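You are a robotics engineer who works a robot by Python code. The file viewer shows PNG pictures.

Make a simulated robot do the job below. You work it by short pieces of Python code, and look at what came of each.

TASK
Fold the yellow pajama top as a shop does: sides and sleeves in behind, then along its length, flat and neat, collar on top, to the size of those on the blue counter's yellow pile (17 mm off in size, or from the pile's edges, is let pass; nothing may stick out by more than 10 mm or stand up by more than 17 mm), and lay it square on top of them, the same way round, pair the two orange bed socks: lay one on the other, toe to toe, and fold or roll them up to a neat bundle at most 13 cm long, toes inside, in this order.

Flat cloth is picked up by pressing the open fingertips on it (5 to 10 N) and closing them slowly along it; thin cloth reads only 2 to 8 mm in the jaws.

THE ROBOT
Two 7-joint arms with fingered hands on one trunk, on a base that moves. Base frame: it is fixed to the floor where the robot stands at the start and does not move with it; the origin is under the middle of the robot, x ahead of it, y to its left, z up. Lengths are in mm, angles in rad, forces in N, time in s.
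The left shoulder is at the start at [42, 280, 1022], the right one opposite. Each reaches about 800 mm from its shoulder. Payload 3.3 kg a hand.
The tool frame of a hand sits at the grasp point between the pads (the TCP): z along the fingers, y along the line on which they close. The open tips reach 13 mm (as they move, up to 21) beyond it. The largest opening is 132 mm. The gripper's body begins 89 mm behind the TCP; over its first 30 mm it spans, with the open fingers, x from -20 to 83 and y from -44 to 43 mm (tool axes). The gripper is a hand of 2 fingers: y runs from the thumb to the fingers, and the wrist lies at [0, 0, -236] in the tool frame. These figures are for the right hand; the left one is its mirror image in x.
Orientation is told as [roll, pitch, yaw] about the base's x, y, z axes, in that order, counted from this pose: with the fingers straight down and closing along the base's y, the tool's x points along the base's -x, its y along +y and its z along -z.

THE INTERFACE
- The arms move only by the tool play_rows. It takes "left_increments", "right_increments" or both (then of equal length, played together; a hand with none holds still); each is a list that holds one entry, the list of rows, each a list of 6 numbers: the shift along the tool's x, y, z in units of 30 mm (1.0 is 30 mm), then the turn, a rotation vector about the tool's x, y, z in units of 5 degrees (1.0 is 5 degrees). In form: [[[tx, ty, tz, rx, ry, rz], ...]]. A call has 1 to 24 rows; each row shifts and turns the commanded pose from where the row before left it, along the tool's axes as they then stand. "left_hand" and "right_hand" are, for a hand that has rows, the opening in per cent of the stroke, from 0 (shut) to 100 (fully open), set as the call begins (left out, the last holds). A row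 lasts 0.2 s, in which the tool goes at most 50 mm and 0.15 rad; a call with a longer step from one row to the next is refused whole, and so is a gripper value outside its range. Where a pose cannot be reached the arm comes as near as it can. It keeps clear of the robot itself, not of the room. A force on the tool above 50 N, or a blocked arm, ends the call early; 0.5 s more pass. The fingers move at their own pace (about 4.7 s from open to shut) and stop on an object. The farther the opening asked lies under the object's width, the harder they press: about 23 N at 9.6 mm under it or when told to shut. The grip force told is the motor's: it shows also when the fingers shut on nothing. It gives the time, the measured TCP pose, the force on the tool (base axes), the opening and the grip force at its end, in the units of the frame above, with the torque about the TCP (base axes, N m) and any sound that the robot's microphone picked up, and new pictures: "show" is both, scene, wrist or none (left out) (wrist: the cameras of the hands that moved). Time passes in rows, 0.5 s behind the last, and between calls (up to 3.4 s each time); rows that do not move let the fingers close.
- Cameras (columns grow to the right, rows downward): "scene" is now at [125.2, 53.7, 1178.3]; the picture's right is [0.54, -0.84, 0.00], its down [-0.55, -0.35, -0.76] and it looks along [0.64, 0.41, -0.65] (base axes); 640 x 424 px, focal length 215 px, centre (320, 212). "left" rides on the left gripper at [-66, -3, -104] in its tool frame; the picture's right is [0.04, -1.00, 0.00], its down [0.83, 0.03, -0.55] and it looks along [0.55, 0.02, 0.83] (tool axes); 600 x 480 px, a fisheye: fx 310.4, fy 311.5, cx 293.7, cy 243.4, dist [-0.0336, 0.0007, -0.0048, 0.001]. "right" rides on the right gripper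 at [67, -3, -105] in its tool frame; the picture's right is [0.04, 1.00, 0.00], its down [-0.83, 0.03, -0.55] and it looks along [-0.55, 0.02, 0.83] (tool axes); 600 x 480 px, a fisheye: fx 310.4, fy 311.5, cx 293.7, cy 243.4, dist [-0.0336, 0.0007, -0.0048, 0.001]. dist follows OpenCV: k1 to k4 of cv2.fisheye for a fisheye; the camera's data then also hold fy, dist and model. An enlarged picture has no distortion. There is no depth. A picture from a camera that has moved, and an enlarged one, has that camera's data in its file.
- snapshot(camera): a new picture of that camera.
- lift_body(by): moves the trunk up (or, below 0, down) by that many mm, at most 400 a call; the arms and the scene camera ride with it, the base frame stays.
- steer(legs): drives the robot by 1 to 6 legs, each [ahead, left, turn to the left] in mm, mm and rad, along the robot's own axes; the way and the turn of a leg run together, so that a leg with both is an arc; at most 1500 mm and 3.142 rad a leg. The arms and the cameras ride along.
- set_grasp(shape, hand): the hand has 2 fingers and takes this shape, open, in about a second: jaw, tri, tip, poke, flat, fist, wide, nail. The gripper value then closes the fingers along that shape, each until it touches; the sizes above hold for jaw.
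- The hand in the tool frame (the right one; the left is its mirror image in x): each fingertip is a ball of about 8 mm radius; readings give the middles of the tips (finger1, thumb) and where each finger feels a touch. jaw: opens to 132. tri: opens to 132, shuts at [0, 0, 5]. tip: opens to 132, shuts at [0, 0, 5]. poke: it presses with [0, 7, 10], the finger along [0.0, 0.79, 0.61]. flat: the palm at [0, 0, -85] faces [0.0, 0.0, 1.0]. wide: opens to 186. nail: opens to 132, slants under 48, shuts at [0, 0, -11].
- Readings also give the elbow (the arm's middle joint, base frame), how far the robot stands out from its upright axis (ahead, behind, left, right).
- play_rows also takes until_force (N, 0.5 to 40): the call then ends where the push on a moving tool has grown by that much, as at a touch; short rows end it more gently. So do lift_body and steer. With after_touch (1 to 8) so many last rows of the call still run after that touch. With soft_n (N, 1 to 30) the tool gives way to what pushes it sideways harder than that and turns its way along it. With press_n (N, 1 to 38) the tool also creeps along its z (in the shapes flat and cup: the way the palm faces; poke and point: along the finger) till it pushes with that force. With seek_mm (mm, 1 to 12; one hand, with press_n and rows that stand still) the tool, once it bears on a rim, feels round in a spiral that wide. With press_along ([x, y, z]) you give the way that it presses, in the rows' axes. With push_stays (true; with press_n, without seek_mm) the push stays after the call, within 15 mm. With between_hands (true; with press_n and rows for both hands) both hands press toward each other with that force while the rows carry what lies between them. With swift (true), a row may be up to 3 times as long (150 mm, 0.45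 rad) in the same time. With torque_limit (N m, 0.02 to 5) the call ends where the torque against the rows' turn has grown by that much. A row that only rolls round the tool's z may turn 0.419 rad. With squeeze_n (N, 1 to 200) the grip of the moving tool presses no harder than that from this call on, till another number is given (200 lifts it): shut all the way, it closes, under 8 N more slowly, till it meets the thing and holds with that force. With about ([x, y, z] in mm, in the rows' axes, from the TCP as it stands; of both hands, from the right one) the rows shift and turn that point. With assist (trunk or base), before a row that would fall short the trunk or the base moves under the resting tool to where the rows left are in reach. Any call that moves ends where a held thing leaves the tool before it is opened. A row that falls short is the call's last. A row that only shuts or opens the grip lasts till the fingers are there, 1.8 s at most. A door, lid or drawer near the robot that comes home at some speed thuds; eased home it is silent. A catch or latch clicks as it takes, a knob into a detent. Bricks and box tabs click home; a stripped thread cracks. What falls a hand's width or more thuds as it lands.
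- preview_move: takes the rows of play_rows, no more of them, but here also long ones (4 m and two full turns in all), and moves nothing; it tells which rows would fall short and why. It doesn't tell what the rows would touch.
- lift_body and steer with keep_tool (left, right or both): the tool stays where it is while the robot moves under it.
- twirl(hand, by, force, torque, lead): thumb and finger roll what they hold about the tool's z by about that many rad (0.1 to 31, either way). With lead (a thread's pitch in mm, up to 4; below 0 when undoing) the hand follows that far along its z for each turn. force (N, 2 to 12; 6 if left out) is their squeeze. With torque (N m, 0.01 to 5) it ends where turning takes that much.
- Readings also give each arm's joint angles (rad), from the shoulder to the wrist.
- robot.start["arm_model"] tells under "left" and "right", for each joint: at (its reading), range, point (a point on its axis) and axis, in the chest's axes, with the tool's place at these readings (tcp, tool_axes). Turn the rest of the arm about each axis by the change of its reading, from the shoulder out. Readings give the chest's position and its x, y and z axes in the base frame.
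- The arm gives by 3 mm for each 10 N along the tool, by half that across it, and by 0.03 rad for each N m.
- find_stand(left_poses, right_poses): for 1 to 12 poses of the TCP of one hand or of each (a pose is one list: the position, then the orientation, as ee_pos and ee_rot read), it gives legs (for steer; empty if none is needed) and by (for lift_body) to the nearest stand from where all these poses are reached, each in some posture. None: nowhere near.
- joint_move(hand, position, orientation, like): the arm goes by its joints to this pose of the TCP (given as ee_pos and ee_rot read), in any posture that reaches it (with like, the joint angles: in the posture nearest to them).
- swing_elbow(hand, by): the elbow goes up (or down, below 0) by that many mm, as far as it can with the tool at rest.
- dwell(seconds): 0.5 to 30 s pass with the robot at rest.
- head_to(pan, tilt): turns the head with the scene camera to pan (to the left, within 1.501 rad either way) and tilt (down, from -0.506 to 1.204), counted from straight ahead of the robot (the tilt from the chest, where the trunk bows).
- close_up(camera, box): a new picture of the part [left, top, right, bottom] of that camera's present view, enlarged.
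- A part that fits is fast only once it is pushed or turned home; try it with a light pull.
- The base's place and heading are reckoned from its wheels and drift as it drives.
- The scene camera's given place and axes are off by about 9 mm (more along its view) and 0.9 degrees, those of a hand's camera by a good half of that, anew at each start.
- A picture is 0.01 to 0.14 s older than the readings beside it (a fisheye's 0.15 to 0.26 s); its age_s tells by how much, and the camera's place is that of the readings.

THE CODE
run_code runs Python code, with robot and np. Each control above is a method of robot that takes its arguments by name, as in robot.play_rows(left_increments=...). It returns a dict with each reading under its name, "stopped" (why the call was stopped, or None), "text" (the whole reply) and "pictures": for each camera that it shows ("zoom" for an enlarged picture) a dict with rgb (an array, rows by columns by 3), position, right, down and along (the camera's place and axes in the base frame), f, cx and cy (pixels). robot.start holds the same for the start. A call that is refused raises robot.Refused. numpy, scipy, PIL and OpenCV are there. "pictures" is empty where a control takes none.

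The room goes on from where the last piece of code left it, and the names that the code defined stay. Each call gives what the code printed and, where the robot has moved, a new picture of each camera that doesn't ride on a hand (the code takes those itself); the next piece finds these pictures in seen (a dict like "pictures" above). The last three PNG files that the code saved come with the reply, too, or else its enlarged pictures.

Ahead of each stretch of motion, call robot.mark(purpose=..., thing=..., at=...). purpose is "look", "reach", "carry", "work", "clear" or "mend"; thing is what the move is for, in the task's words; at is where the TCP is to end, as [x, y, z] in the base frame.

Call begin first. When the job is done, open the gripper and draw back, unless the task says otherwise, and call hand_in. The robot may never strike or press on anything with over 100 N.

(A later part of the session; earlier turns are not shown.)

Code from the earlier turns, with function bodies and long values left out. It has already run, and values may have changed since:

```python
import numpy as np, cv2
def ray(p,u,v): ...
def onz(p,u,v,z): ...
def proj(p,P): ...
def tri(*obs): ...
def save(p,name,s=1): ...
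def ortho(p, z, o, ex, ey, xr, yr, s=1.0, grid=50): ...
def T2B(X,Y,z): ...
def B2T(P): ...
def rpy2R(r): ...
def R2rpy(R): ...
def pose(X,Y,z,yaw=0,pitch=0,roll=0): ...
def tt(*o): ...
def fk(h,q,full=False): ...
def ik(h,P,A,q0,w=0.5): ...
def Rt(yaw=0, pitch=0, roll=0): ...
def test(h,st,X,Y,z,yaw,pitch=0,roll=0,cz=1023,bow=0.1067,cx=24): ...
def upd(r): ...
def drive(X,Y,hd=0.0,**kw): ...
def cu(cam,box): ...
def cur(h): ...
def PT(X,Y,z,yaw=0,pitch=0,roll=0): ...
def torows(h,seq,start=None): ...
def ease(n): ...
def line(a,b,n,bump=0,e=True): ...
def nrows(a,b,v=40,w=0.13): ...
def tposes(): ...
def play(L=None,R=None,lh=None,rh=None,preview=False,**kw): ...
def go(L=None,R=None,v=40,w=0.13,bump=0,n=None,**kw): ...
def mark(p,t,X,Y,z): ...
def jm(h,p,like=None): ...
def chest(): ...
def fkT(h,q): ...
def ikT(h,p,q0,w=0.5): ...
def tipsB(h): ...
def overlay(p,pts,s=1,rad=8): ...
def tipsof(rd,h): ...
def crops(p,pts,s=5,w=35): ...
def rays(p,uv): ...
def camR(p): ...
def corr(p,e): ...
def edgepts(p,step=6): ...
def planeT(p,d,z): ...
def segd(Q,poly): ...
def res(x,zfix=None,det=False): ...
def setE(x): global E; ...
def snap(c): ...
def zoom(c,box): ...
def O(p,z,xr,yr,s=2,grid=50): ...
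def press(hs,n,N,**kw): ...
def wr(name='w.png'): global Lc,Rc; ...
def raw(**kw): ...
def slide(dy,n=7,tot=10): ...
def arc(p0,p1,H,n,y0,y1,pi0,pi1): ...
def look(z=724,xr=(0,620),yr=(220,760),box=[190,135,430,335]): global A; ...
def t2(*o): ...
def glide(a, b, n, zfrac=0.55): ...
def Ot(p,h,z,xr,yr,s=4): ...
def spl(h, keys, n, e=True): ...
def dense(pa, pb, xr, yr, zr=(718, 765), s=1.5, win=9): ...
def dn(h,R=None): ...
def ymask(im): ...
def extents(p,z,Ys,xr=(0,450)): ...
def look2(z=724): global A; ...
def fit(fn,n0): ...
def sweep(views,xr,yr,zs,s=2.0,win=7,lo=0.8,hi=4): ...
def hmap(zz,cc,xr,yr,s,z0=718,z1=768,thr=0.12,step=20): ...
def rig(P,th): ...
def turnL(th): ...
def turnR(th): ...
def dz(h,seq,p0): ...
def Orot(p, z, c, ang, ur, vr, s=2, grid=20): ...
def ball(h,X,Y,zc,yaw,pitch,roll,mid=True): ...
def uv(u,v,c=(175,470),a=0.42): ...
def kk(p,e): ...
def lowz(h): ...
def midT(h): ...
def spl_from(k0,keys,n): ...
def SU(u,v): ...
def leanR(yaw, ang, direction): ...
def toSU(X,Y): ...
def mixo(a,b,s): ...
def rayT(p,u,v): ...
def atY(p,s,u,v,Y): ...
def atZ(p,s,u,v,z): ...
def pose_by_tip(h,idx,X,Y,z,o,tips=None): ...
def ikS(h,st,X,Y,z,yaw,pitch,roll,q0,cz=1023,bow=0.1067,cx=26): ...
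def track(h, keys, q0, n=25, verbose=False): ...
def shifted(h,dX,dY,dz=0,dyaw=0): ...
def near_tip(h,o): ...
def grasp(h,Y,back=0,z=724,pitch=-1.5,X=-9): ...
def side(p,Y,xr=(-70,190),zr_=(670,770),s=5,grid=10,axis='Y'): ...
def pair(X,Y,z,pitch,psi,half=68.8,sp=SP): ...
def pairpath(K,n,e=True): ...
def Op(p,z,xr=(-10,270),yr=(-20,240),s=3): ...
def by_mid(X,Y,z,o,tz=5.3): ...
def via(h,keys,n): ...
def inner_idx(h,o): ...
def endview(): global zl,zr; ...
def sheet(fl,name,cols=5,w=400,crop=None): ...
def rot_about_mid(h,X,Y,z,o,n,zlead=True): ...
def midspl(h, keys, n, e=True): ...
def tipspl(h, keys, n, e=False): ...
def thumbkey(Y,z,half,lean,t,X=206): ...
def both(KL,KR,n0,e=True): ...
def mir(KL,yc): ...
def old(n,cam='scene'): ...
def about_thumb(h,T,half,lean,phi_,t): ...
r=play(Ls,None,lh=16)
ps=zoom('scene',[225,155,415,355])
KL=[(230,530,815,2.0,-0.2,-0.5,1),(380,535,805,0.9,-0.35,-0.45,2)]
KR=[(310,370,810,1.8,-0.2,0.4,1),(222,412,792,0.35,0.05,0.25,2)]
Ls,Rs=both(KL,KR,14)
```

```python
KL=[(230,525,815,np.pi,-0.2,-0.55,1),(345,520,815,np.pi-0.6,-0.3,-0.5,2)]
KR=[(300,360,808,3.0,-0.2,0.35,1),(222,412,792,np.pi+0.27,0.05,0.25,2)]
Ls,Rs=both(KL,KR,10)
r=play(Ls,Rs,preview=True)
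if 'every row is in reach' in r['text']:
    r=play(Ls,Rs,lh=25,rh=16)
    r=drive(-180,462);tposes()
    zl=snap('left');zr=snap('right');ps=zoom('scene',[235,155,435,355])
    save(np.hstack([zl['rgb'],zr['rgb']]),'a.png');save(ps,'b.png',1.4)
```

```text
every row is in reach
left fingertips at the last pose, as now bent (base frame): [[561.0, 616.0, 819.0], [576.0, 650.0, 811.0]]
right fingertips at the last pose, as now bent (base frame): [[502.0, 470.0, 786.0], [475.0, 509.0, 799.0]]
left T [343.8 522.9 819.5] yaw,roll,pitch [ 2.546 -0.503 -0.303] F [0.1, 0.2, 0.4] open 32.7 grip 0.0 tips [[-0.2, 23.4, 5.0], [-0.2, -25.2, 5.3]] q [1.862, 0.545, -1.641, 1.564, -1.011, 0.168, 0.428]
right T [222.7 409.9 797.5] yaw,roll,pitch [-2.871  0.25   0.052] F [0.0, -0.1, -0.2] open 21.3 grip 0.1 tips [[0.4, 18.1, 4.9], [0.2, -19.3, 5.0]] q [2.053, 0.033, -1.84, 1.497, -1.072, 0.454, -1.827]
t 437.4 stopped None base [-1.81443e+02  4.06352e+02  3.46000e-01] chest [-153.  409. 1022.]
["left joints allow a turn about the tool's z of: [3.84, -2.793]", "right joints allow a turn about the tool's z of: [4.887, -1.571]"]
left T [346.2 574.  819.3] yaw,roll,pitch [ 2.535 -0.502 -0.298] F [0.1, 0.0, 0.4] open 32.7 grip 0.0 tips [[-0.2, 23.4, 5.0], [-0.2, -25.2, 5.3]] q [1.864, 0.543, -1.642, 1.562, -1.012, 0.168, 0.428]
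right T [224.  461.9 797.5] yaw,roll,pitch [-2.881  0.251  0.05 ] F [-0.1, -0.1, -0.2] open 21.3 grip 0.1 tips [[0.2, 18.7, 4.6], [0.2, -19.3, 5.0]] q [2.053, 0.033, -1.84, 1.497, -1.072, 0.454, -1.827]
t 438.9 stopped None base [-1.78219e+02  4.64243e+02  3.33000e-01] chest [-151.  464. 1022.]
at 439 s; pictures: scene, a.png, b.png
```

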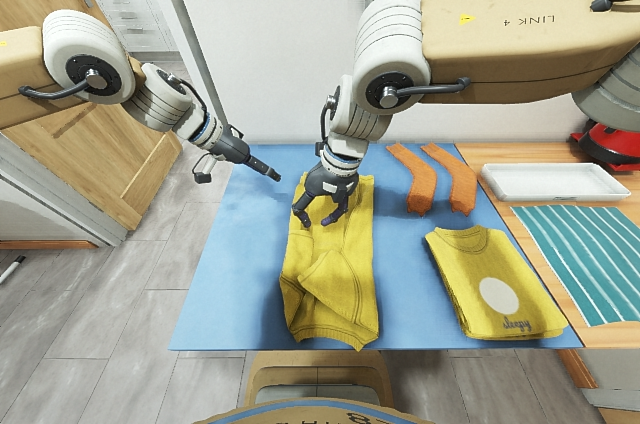

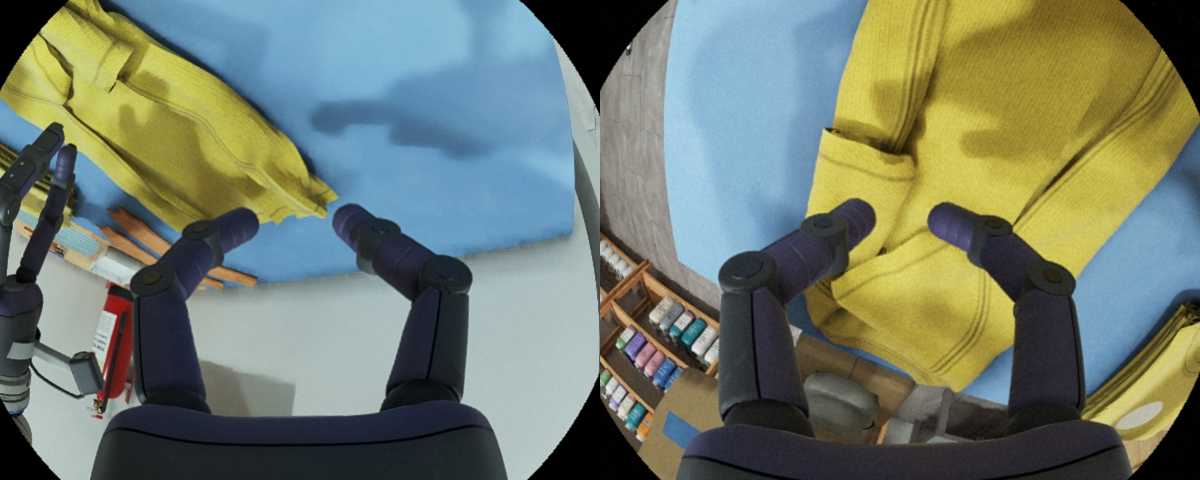

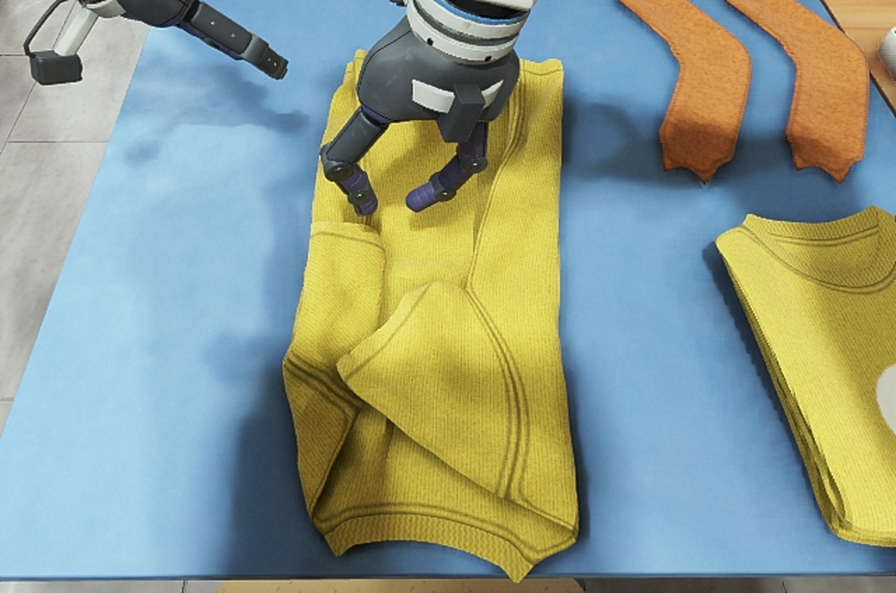

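```python
zl=zoom('left',[70,20,160,110]);zr=zoom('right',[215,100,345,230]);ps=zoom('scene',[285,215,345,265])
save(np.hstack([zl['rgb'],zr['rgb']]),'a.png');save(ps,'b.png',1.2)
save(np.hstack([O(zl,738,(170,270),(450,550),5,20),O(zr,738,(170,270),(450,550),5,20),O(ps,738,(170,270),(450,550),5,20)]),'c.png')
print(B2T(zl['position']),B2T(zr['position']))
```

```text
[269.77316092 668.00358179 880.79109702] [289.09981195 457.95672539 905.72012594]
at 439 s; pictures: a.png, b.png, c.png
```

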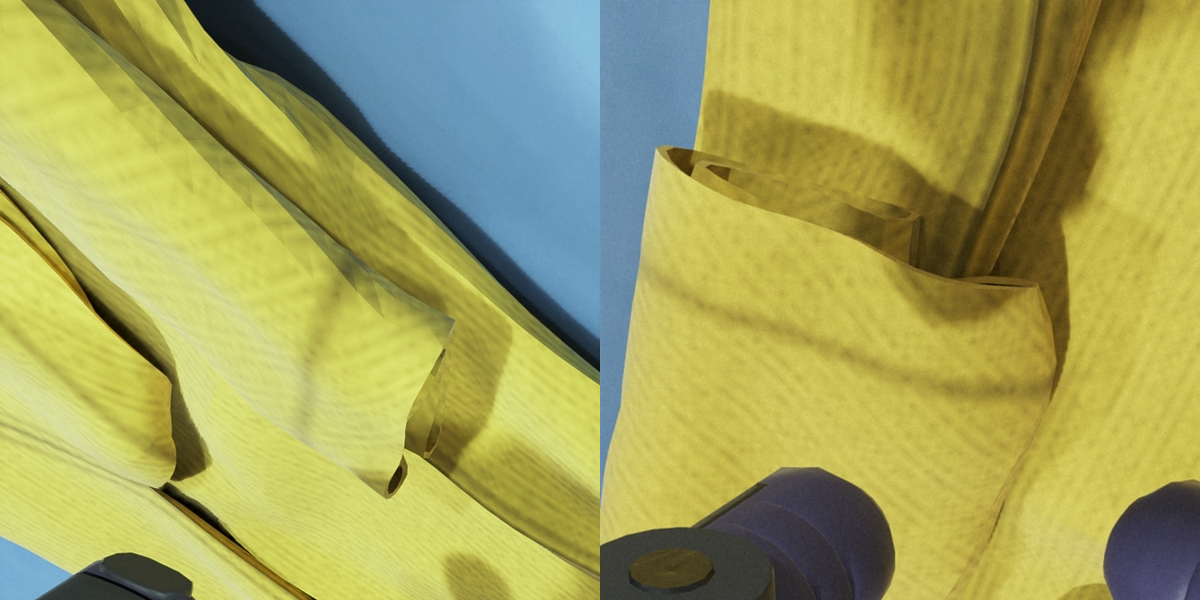

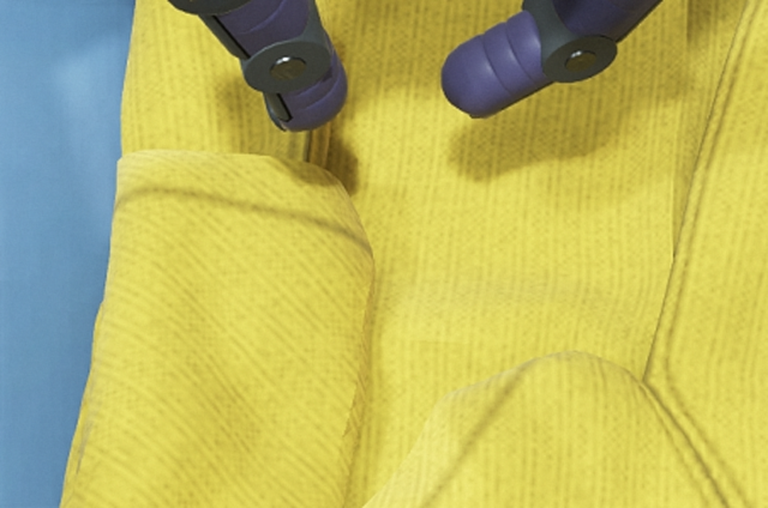

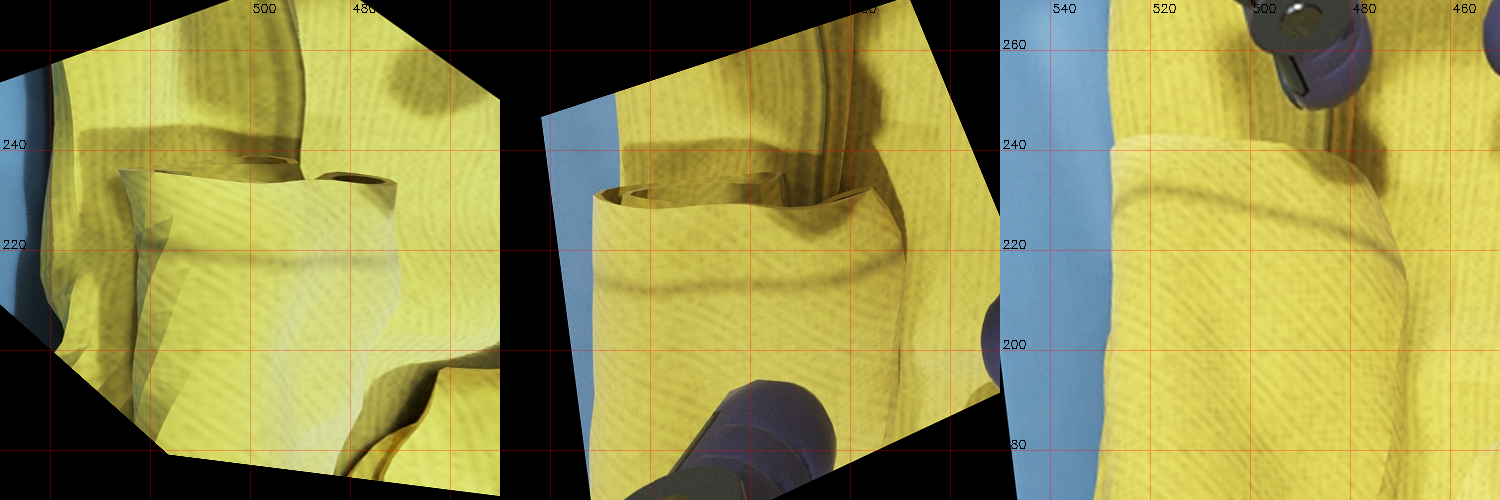

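```python
mark('mend','yellow pajama top (pinch the left sleeve)',226,478,748)
phi=-1.35;oR=leanR(np.pi+0.22,0.6,phi);print(oR)
KR=[(226,468,765,*oR,1),(226,474,743.5,*oR,2)]
_,Rs=fit(lambda n:(None,midspl('right',KR,n)),6)
r=play(None,Rs,rh=15)
print([B2T(t).round(1) for t in tipsB('right')])
zr=zoom('right',[200,110,380,270]);A=zr['rgb']
Rs=midspl('right',[(225,481,743.5,*oR,3),(225,481,743.5,*oR,6)],6,False)
r=play(None,Rs,rh=0)
print([B2T(t).round(1) for t in tipsB('right')])
Rs=line(cur('right'),shifted('right',-10,4,28),4)
r=play(None,Rs)
zl=zoom('left',[50,10,170,130]);zr=zoom('right',[170,80,410,290]);ps=zoom('scene',[265,195,365,275])
save(np.hstack([A,zl['rgb'],zr['rgb']]),'a.png');save(ps,'b.png',1.2)
```

```text
(3.406331199926663, 0.1487242084425997, 0.5834840112252957)
left T [346.2 573.7 819.3] yaw,roll,pitch [ 2.535 -0.502 -0.298] F [0.0, 0.0, 0.0] open 32.7 grip 0.0 tips [[-0.2, 23.4, 5.0], [-0.2, -25.2, 5.3]] q [1.864, 0.543, -1.642, 1.562, -1.012, 0.168, 0.428]
right T [226.7 471.3 748.3] yaw,roll,pitch [-2.882  0.579  0.144] F [-0.4, 0.0, -0.1] open 19.5 grip 0.1 tips [[-0.2, 17.5, 4.8], [0.2, -18.7, 5.5]] q [1.778, 0.274, -1.806, 1.567, -0.808, 0.353, -1.941]
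t 441.4 stopped None base [-1.78252e+02  4.64148e+02  3.33000e-01] chest [-151.  464. 1022.]
["right joints allow a turn about the tool's z of: [5.236, -1.396]"]
[array([229. , 459.7, 734.5]), array([222.9, 489.4, 754.2])]
left T [346.2 573.7 819.3] yaw,roll,pitch [ 2.535 -0.502 -0.298] F [0.0, 0.1, 0.2] open 32.7 grip 0.0 tips [[-0.2, 23.4, 5.0], [-0.2, -25.2, 5.3]] q [1.864, 0.543, -1.642, 1.562, -1.012, 0.168, 0.428]
right T [225.5 478.  747.7] yaw,roll,pitch [-2.871  0.587  0.152] F [-0.5, -0.3, 0.3] open 0.0 grip 23.1 tips [[0.5, 7.6, 7.2], [-0.3, -5.2, 5.9]] q [1.772, 0.258, -1.805, 1.553, -0.801, 0.356, -1.946]
t 443.1 stopped None base [-1.78252e+02  4.64148e+02  3.33000e-01] chest [-151.  464. 1022.]
["right joints allow a turn about the tool's z of: [5.236, -1.396]"]
[array([226.5, 476. , 737.5]), array([223.6, 485.4, 745.8])]
left T [346.2 573.7 819.3] yaw,roll,pitch [ 2.535 -0.502 -0.298] F [0.0, -0.2, 0.1] open 32.7 grip 0.1 tips [[-0.2, 23.4, 5.0], [-0.2, -25.2, 5.3]] q [1.864, 0.543, -1.642, 1.562, -1.012, 0.168, 0.428]
right T [215.6 481.6 775.6] yaw,roll,pitch [-2.871  0.587  0.152] F [-0.2, -0.1, 0.0] open 0.0 grip 23.1 tips [[0.5, 7.6, 7.2], [-0.3, -5.2, 5.9]] q [1.822, 0.271, -1.759, 1.62, -0.836, 0.36, -1.88]
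t 444.4 stopped None base [-1.78252e+02  4.64148e+02  3.33000e-01] chest [-151.  464. 1022.]
["right joints allow a turn about the tool's z of: [5.061, -1.571]"]
at 444 s; pictures: scene, a.png, b.png
```

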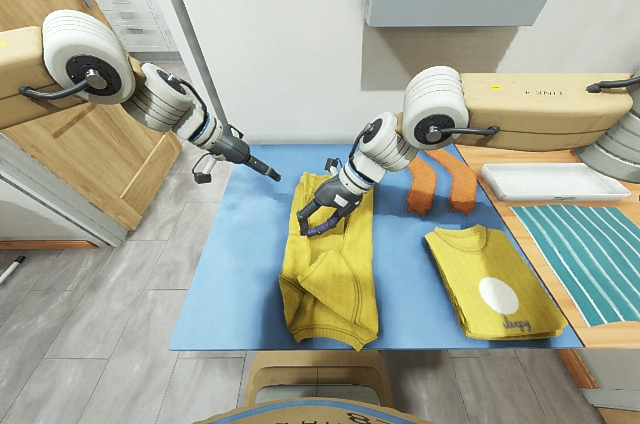

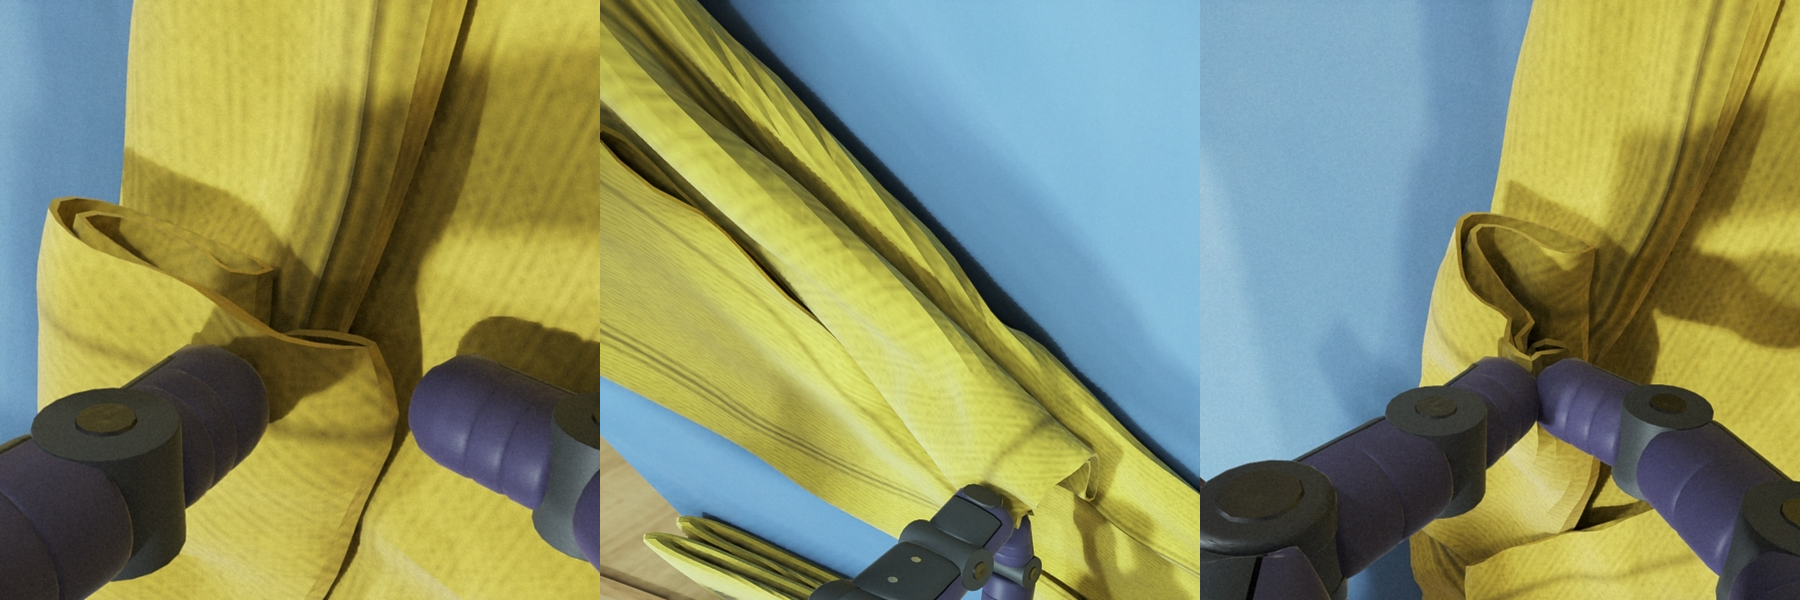

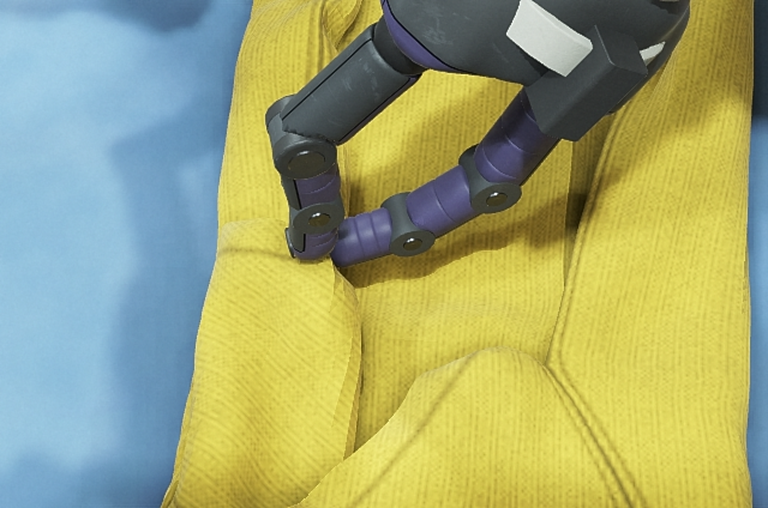

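```python
mark('mend','yellow pajama top (lay the left sleeve across the back)',125,555,878)
KR=[(188,535,792,np.pi+0.1,0.1,0.62,1),(150,560,835,np.pi-0.1,0.05,0.66,1.8),(122,556,875,np.pi-0.25,0.0,0.68,2.5)]
_,Rs=fit(lambda n:(None,midspl('right',KR,n)),9)
r=play(None,Rs,preview=True)
if 'every row is in reach' in r['text']:
    r=play(None,Rs)
    zl=zoom('left',[0,0,300,260]);zr=zoom('right',[100,0,500,400]);ps=zoom('scene',[215,145,425,365])
    save(np.hstack([zl['rgb'],zr['rgb']]),'a.png');save(ps,'b.png',1.4)
```

```text
every row is in reach
right fingertips at the last pose, as now bent (base frame): [[346.0, 588.0, 869.0], [346.0, 599.0, 878.0]]
left T [346.2 574.  819.2] yaw,roll,pitch [ 2.534 -0.503 -0.296] F [-0.1, 0.0, 0.2] open 32.7 grip 0.1 tips [[-0.2, 23.4, 5.0], [-0.2, -25.2, 5.3]] q [1.862, 0.541, -1.642, 1.56, -1.012, 0.168, 0.426]
right T [121.8 553.2 878.9] yaw,roll,pitch [2.892 0.681 0.005] F [-0.2, -0.3, -0.1] open 0.0 grip 23.1 tips [[0.5, 7.6, 7.2], [-0.6, -5.5, 4.6]] q [1.93, 0.169, -1.429, 2.009, -0.977, 0.07, -0.918]
t 446.7 stopped None base [-1.78252e+02  4.64148e+02  3.33000e-01] chest [-151.  464. 1022.]
["right joints allow a turn about the tool's z of: [4.014, -2.094]"]
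at 447 s; pictures: scene, a.png, b.png
```

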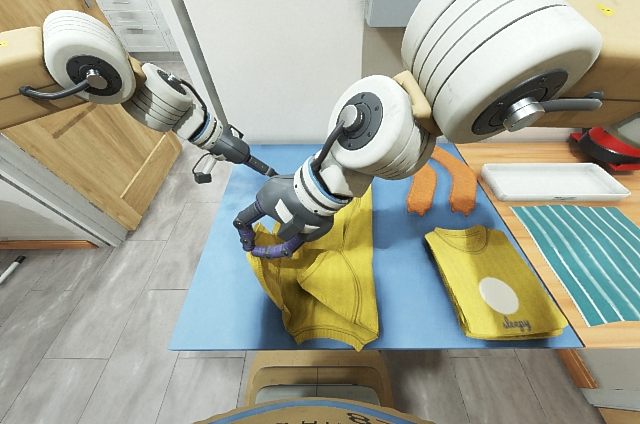

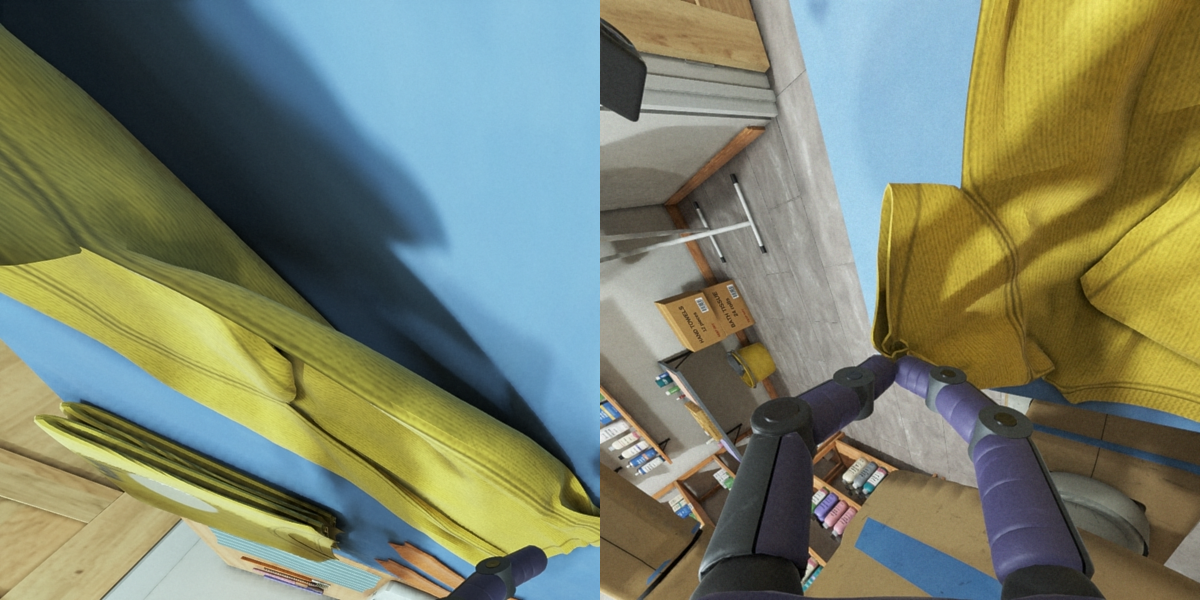

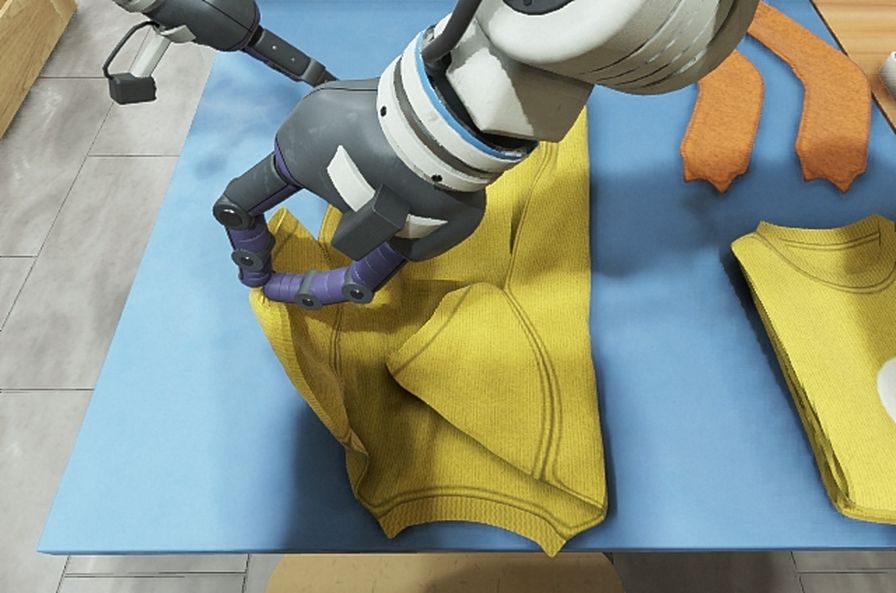

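```python
mark('mend','yellow pajama top (lay the left sleeve across the back)',112,375,762)
KR=[(121,552,852,np.pi-0.3,0,0.66,0.7),(118,478,828,np.pi-0.4,0,0.65,2),(114,412,788,np.pi-0.5,0,0.62,3),(112,380,760,np.pi-0.5,0,0.6,3.7)]
_,Rs=fit(lambda n:(None,midspl('right',KR,n)),14)
r=play(None,Rs,preview=True)
if 'every row is in reach' in r['text']:
    r=play(None,Rs)
    zl=zoom('left',[0,0,400,330]);zr=zoom('right',[100,0,500,400]);ps=zoom('scene',[235,155,435,365])
    save(np.hstack([zl['rgb'],zr['rgb']]),'a.png');save(ps,'b.png',1.4);save(O(ps,733,(-20,480),(280,580),2,20),'c.png')
```

```text
every row is in reach
right fingertips at the last pose, as now bent (base frame): [[394.0, 418.0, 755.0], [397.0, 429.0, 763.0]]
left T [346.1 573.3 819.4] yaw,roll,pitch [ 2.535 -0.5   -0.296] F [-0.1, 0.4, 0.4] open 32.7 grip 0.1 tips [[-0.2, 23.4, 5.0], [-0.2, -25.2, 5.3]] q [1.864, 0.541, -1.642, 1.56, -1.012, 0.168, 0.426]
right T [112.3 376.9 764.8] yaw,roll,pitch [ 2.64   0.599 -0.003] F [-0.3, -0.1, 0.0] open 0.0 grip 22.5 tips [[0.5, 7.6, 7.2], [-0.6, -5.5, 4.6]] q [1.677, 0.75, -1.578, 2.388, -0.967, -0.044, -1.023]
t 450.5 stopped None base [-1.78252e+02  4.64148e+02  3.33000e-01] chest [-152.  463. 1022.]
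["right joints allow a turn about the tool's z of: [4.014, -1.92]"]
at 451 s; pictures: scene, a.png, b.png, c.png
```

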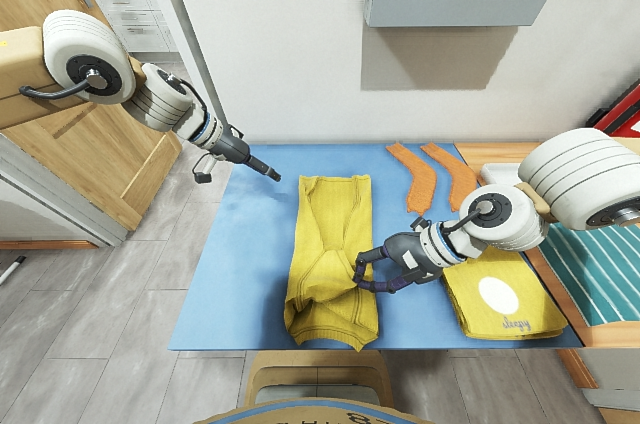

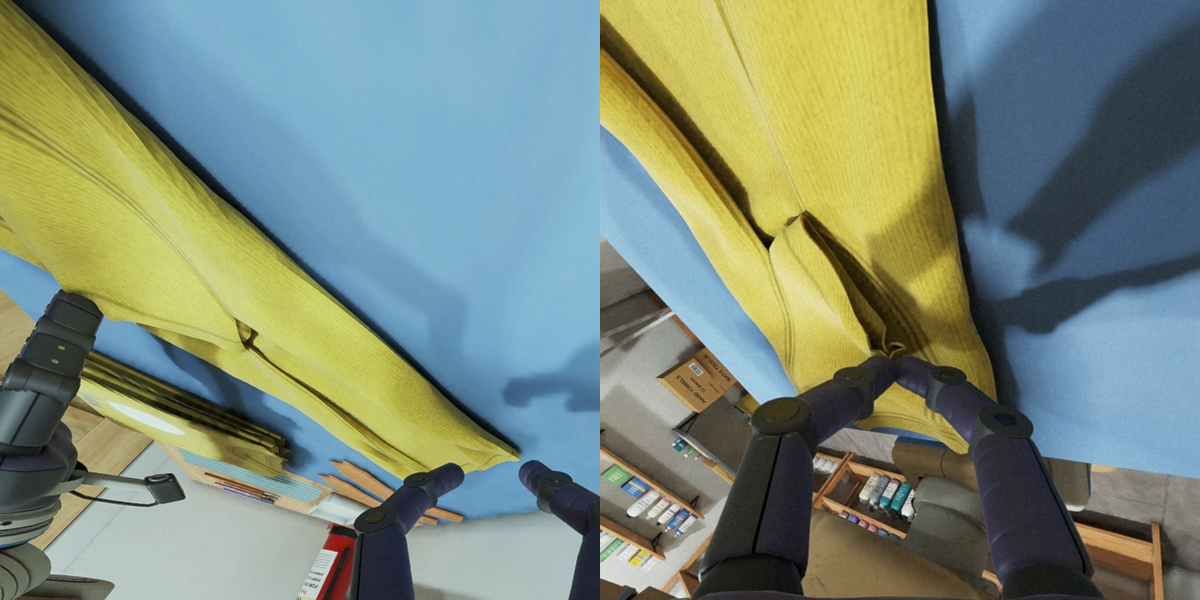

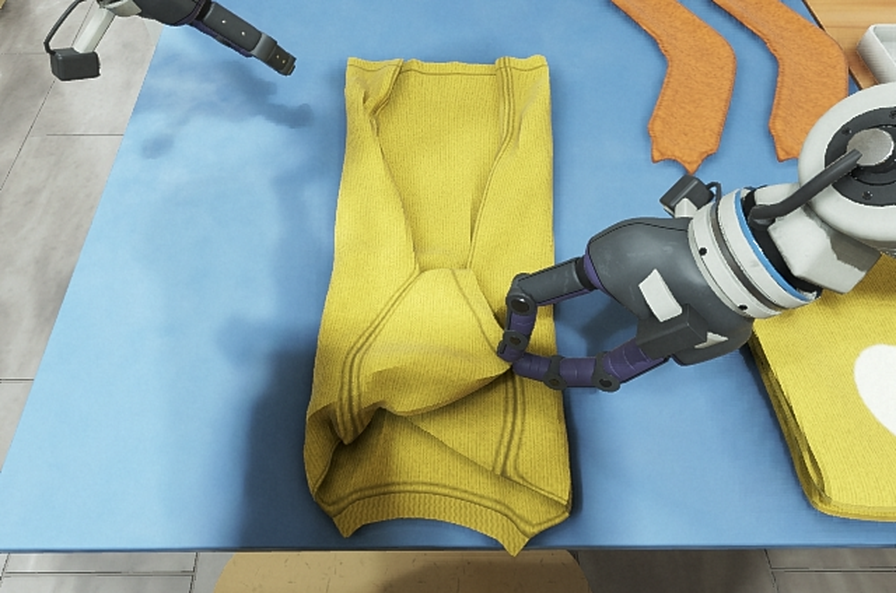

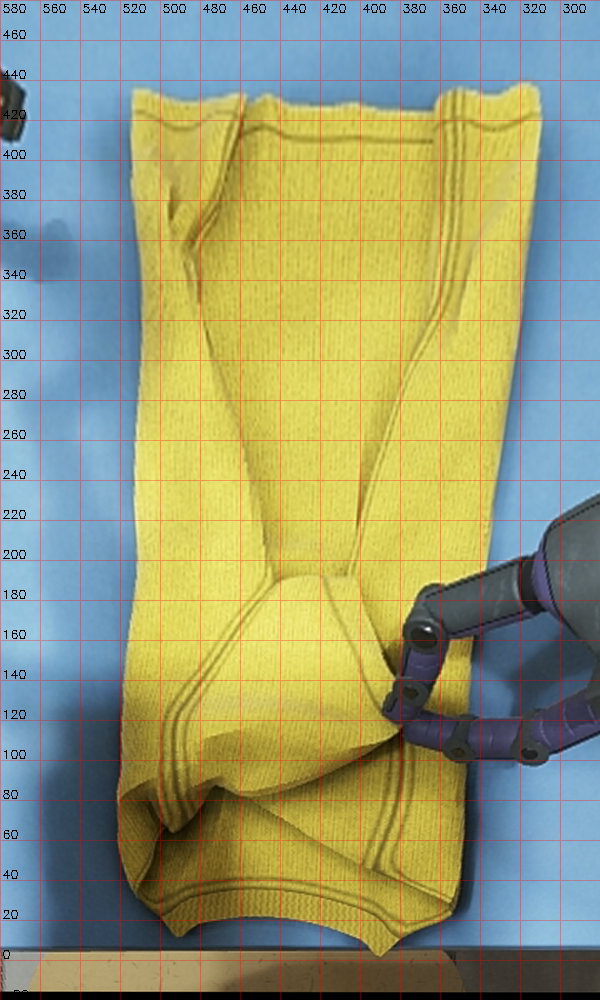

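```python
mark('mend','yellow pajama top (pull the left shoulder pleat out)',135,600,865)
KR=[(120,440,828,np.pi-0.4,0,0.65,1),(132,530,882,np.pi-0.3,0,0.75,2),(138,602,868,np.pi-0.25,0,0.9,2.8)]
_,Rs=fit(lambda n:(None,midspl('right',KR,n)),11)
r=play(None,Rs,preview=True)
if 'every row is in reach' in r['text']:
    r=play(None,Rs)
    zl=zoom('left',[0,0,300,260]);zr=zoom('right',[100,0,500,400]);ps=zoom('scene',[195,165,405,365])
    save(np.hstack([zl['rgb'],zr['rgb']]),'a.png');save(ps,'b.png',1.4)
```

```text
every row is in reach
right fingertips at the last pose, as now bent (base frame): [[345.0, 638.0, 860.0], [346.0, 645.0, 872.0]]
left T [346.2 574.  819.2] yaw,roll,pitch [ 2.535 -0.502 -0.298] F [0.1, 0.1, 0.4] open 32.7 grip 0.0 tips [[-0.2, 23.4, 5.0], [-0.2, -25.2, 5.3]] q [1.868, 0.543, -1.641, 1.562, -1.016, 0.169, 0.429]
right T [138.6 597.8 870.7] yaw,roll,pitch [ 2.887  0.898 -0.004] F [-0.4, -0.4, 0.3] open 0.0 grip 23.1 tips [[0.5, 7.6, 7.2], [-0.6, -5.5, 4.6]] q [1.77, 0.176, -1.484, 1.957, -0.757, -0.087, -1.096]
t 453.7 stopped None base [-1.78252e+02  4.64148e+02  3.33000e-01] chest [-151.  464. 1021.]
["right joints allow a turn about the tool's z of: [4.189, -2.094]"]
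at 454 s; pictures: scene, a.png, b.png
```

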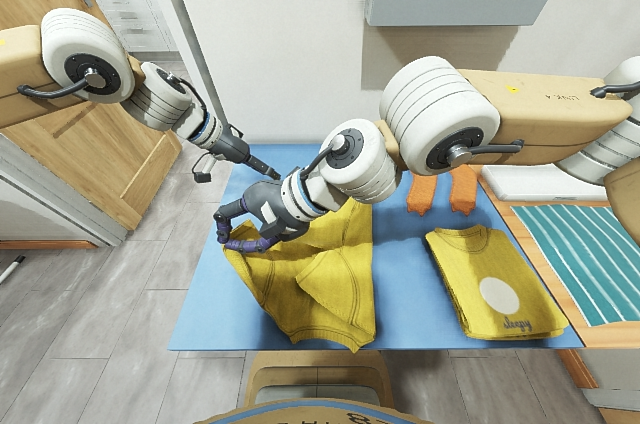

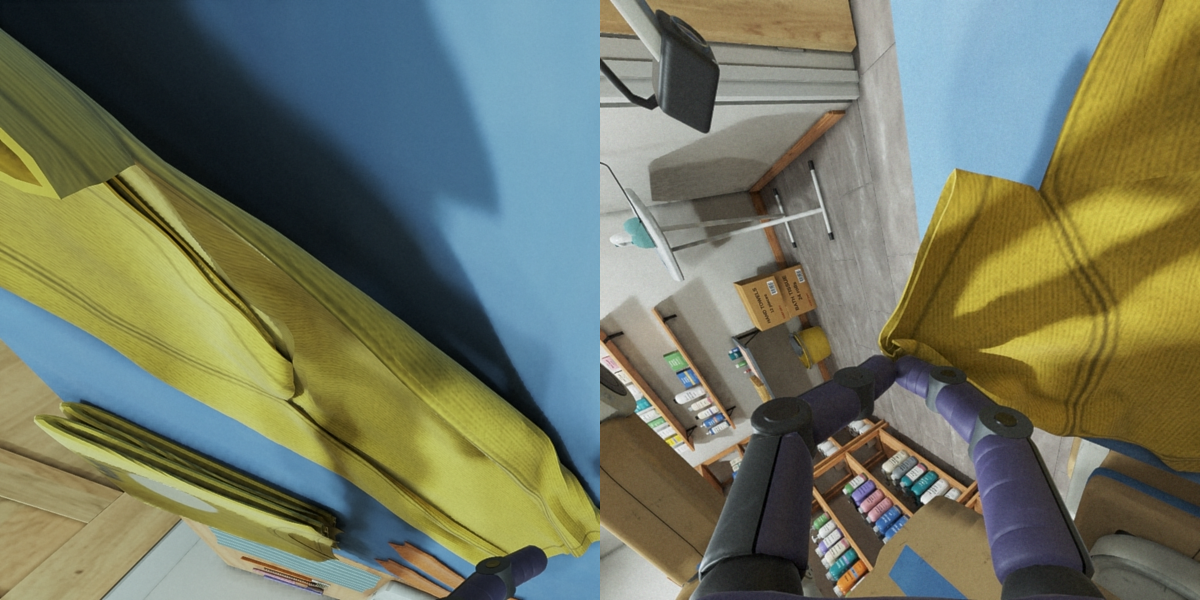

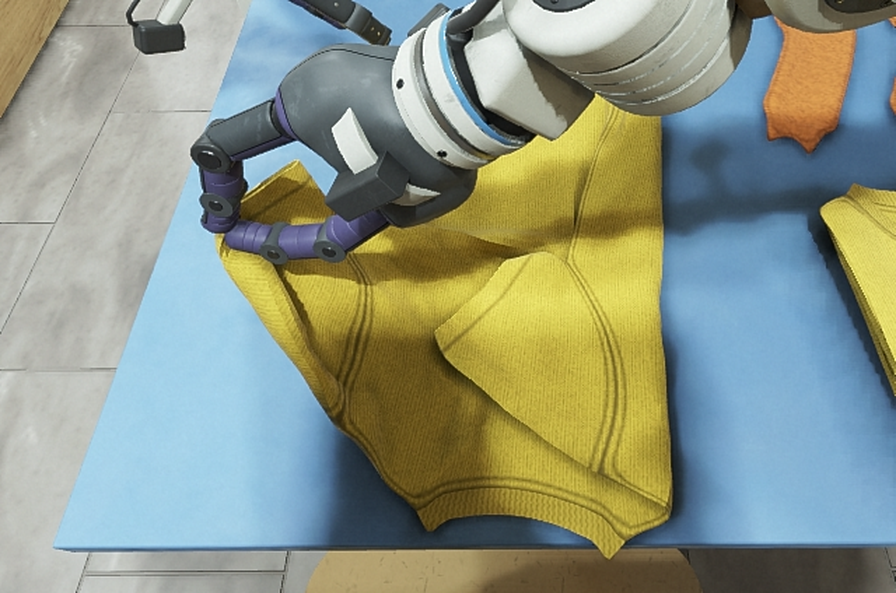

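```python
mark('mend','yellow pajama top (lay the left sleeve across the back)',114,375,764)
KR=[(130,556,866,np.pi-0.28,0,0.85,0.6),(127,495,858,np.pi-0.35,0,0.75,1.3),(124,440,830,np.pi-0.42,0,0.68,2),(119,398,785,np.pi-0.48,0,0.62,2.8),(114,378,760,np.pi-0.5,0,0.6,3.3)]
_,Rs=fit(lambda n:(None,midspl('right',KR,n)),16)
r=play(None,Rs)
zl=zoom('left',[0,0,400,330]);zr=zoom('right',[100,0,500,400]);ps=zoom('scene',[235,155,435,365])
save(np.hstack([zl['rgb'],zr['rgb']]),'a.png');save(ps,'b.png',1.4);save(O(ps,733,(-20,480),(280,580),2,20),'c.png')
```

```text
left T [346.1 573.3 819.4] yaw,roll,pitch [ 2.535 -0.5   -0.296] F [-0.1, 0.0, 0.4] open 32.7 grip 0.0 tips [[-0.2, 23.4, 5.0], [-0.2, -25.2, 5.3]] q [1.854, 0.541, -1.646, 1.559, -1.007, 0.164, 0.422]
right T [113.8 374.5 764.6] yaw,roll,pitch [2.649 0.607 0.003] F [-0.4, -0.2, -0.1] open 0.0 grip 22.4 tips [[0.5, 7.6, 7.2], [0.7, -4.8, 5.8]] q [1.665, 0.766, -1.59, 2.375, -0.951, -0.04, -1.063]
t 457.4 stopped None base [-1.78252e+02  4.64148e+02  3.33000e-01] chest [-152.  463. 1026.]
["right joints allow a turn about the tool's z of: [4.014, -1.92]"]
at 457 s; pictures: scene, a.png, b.png, c.png
```

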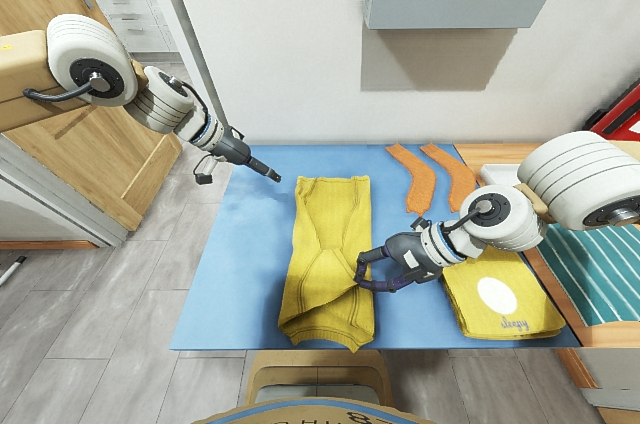

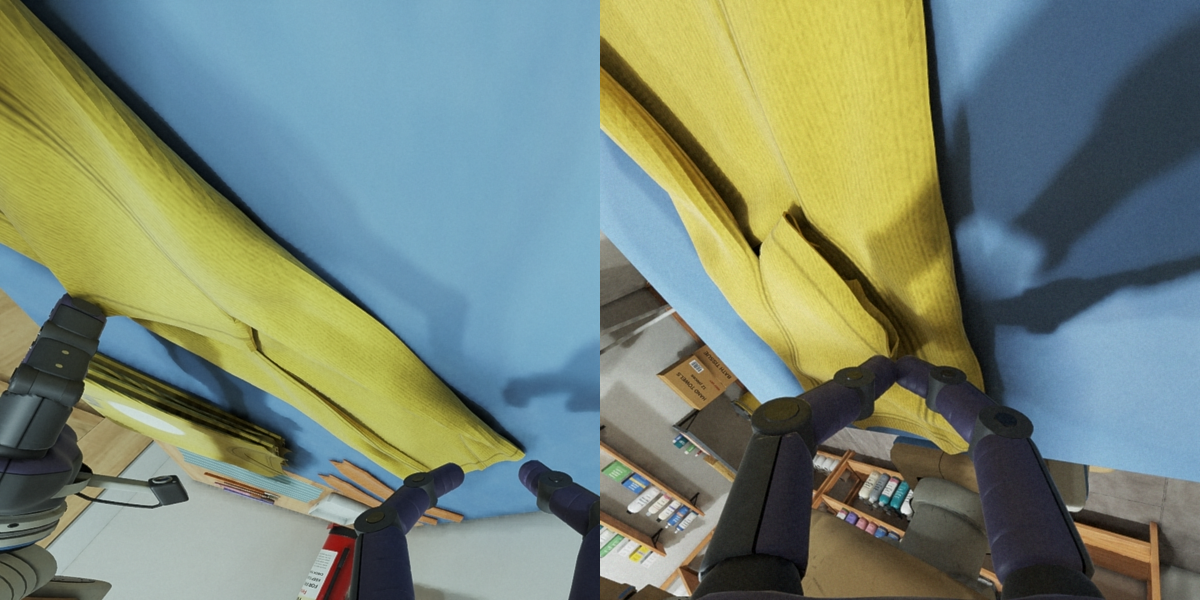

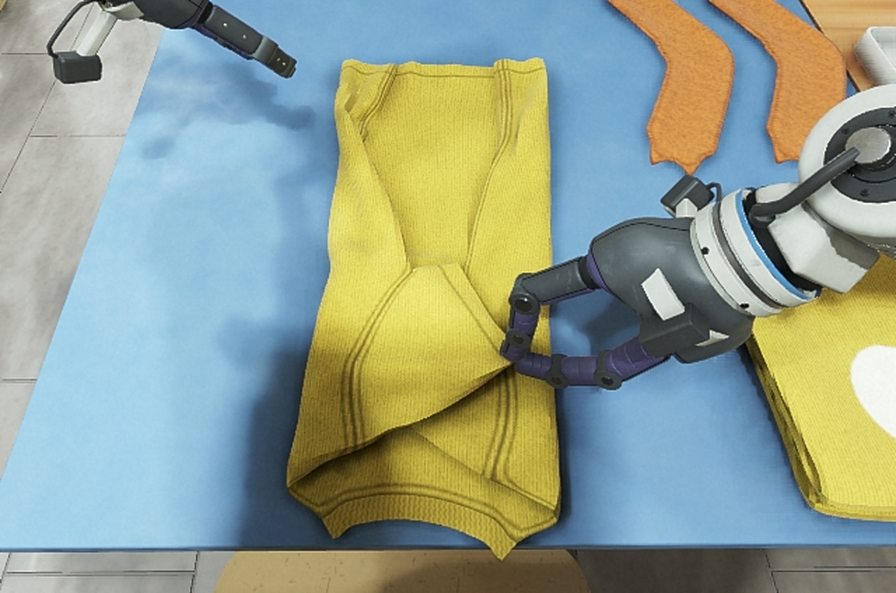

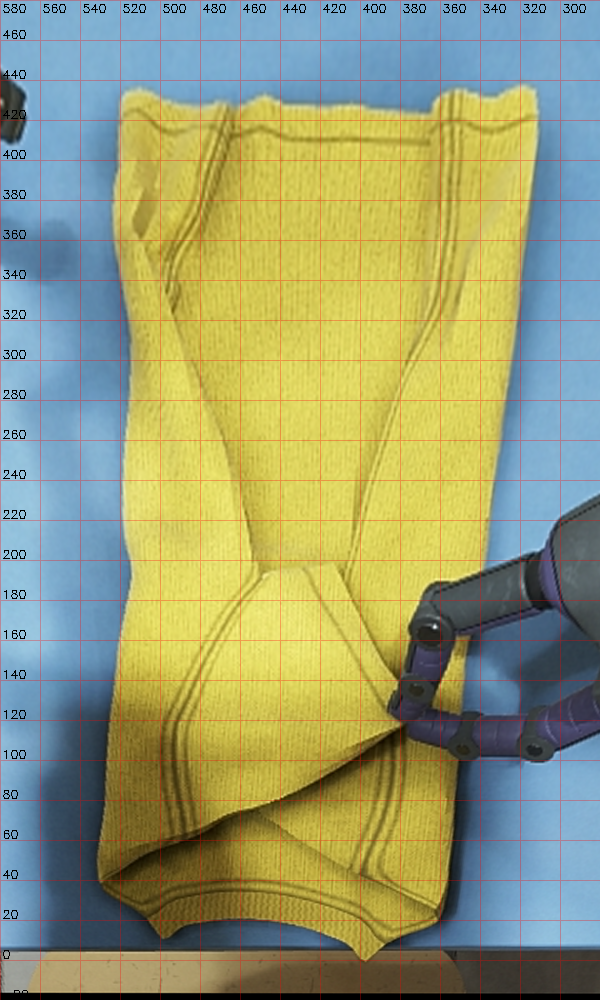

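```python
mark('mend','yellow pajama top (let the sleeve go, reach for the hem flaps)',365,505,750)
KR=[(113,374,757,np.pi-0.5,0,0.6,2),(110,364,763,np.pi-0.5,0,0.6,4),(135,350,800,np.pi-0.65,0,0.58,7)]
_,Rs=fit(lambda n:(None,midspl('right',KR,n,False)),7)
r=play(None,Rs,rh=16)
KL=[(360,525,790,np.pi/2+0.2,-0.1,-0.6,1),(365,507,758,np.pi/2,0,-0.6,2)]
KR=[(280,332,795,np.pi/2+0.3,0,0.6,1),(365,329,758,np.pi/2,0,0.6,2)]
Ls,Rs=both(KL,KR,11)
r=play(Ls,Rs,preview=True)
if 'every row is in reach' in r['text']:
    r=play(Ls,Rs,lh=52,rh=52)
    print([B2T(t).round(1) for h in('left','right') for t in tipsB(h)])
    zl=snap('left');zr=snap('right');ps=zoom('scene',[235,155,435,365])
    save(np.hstack([zl['rgb'][::-1,::-1],zr['rgb'][::-1,::-1]]),'a.png');save(ps,'b.png',1.4);save(O(ps,733,(-20,480),(280,580),2,20),'c.png')
```

```text
left T [346.1 573.2 819.4] yaw,roll,pitch [ 2.535 -0.5   -0.296] F [0.1, 0.0, 0.3] open 32.7 grip 0.0 tips [[-0.2, 23.4, 5.0], [-0.2, -25.2, 5.3]] q [1.854, 0.541, -1.646, 1.559, -1.007, 0.164, 0.422]
right T [135.2 347.7 804. ] yaw,roll,pitch [2.486e+00 5.760e-01 1.000e-03] F [-0.5, -0.5, 0.0] open 22.5 grip 0.1 tips [[-0.3, 18.9, 4.9], [-0.3, -19.2, 4.0]] q [1.785, 0.833, -1.524, 2.33, -1.031, 0.161, -0.902]
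t 459.9 stopped None base [-1.78252e+02  4.64148e+02  3.33000e-01] chest [-152.  463. 1026.]
["right joints allow a turn about the tool's z of: [3.84, -2.094]"]
every row is in reach
left fingertips at the last pose, as now bent (base frame): [[569.0, 620.0, 758.0], [615.0, 637.0, 758.0]]
right fingertips at the last pose, as now bent (base frame): [[633.0, 454.0, 759.0], [669.0, 466.0, 760.0]]
left T [364.9 511.1 762.3] yaw,roll,pitch [ 1.573 -0.602  0.   ] F [0.2, 0.5, 0.5] open 68.4 grip 0.1 tips [[0.6, 42.3, 5.1], [0.2, -43.2, 5.5]] q [1.801, 0.166, -1.946, 0.93, -0.813, 0.688, -0.524]
right T [365.  326.9 763.2] yaw,roll,pitch [1.574 0.602 0.003] F [-0.2, -0.2, 0.0] open 68.4 grip 0.0 tips [[-0.8, 42.4, 4.5], [0.6, -42.8, 5.3]] q [1.752, 0.328, -1.777, 0.873, -1.098, 0.667, -0.871]
t 463.3 stopped None base [-1.78252e+02  4.64148e+02  3.33000e-01] chest [-151.  463. 1024.]
["left joints allow a turn about the tool's z of: [2.967, -4.189]", "right joints allow a turn about the tool's z of: [4.189, -2.793]"]
[array([322.6, 507.6, 758.5]), array([408.1, 507.9, 757.8]), array([322.6, 330. , 760. ]), array([407.8, 329.5, 758.4])]
at 463 s; pictures: scene, a.png, b.png, c.png
```

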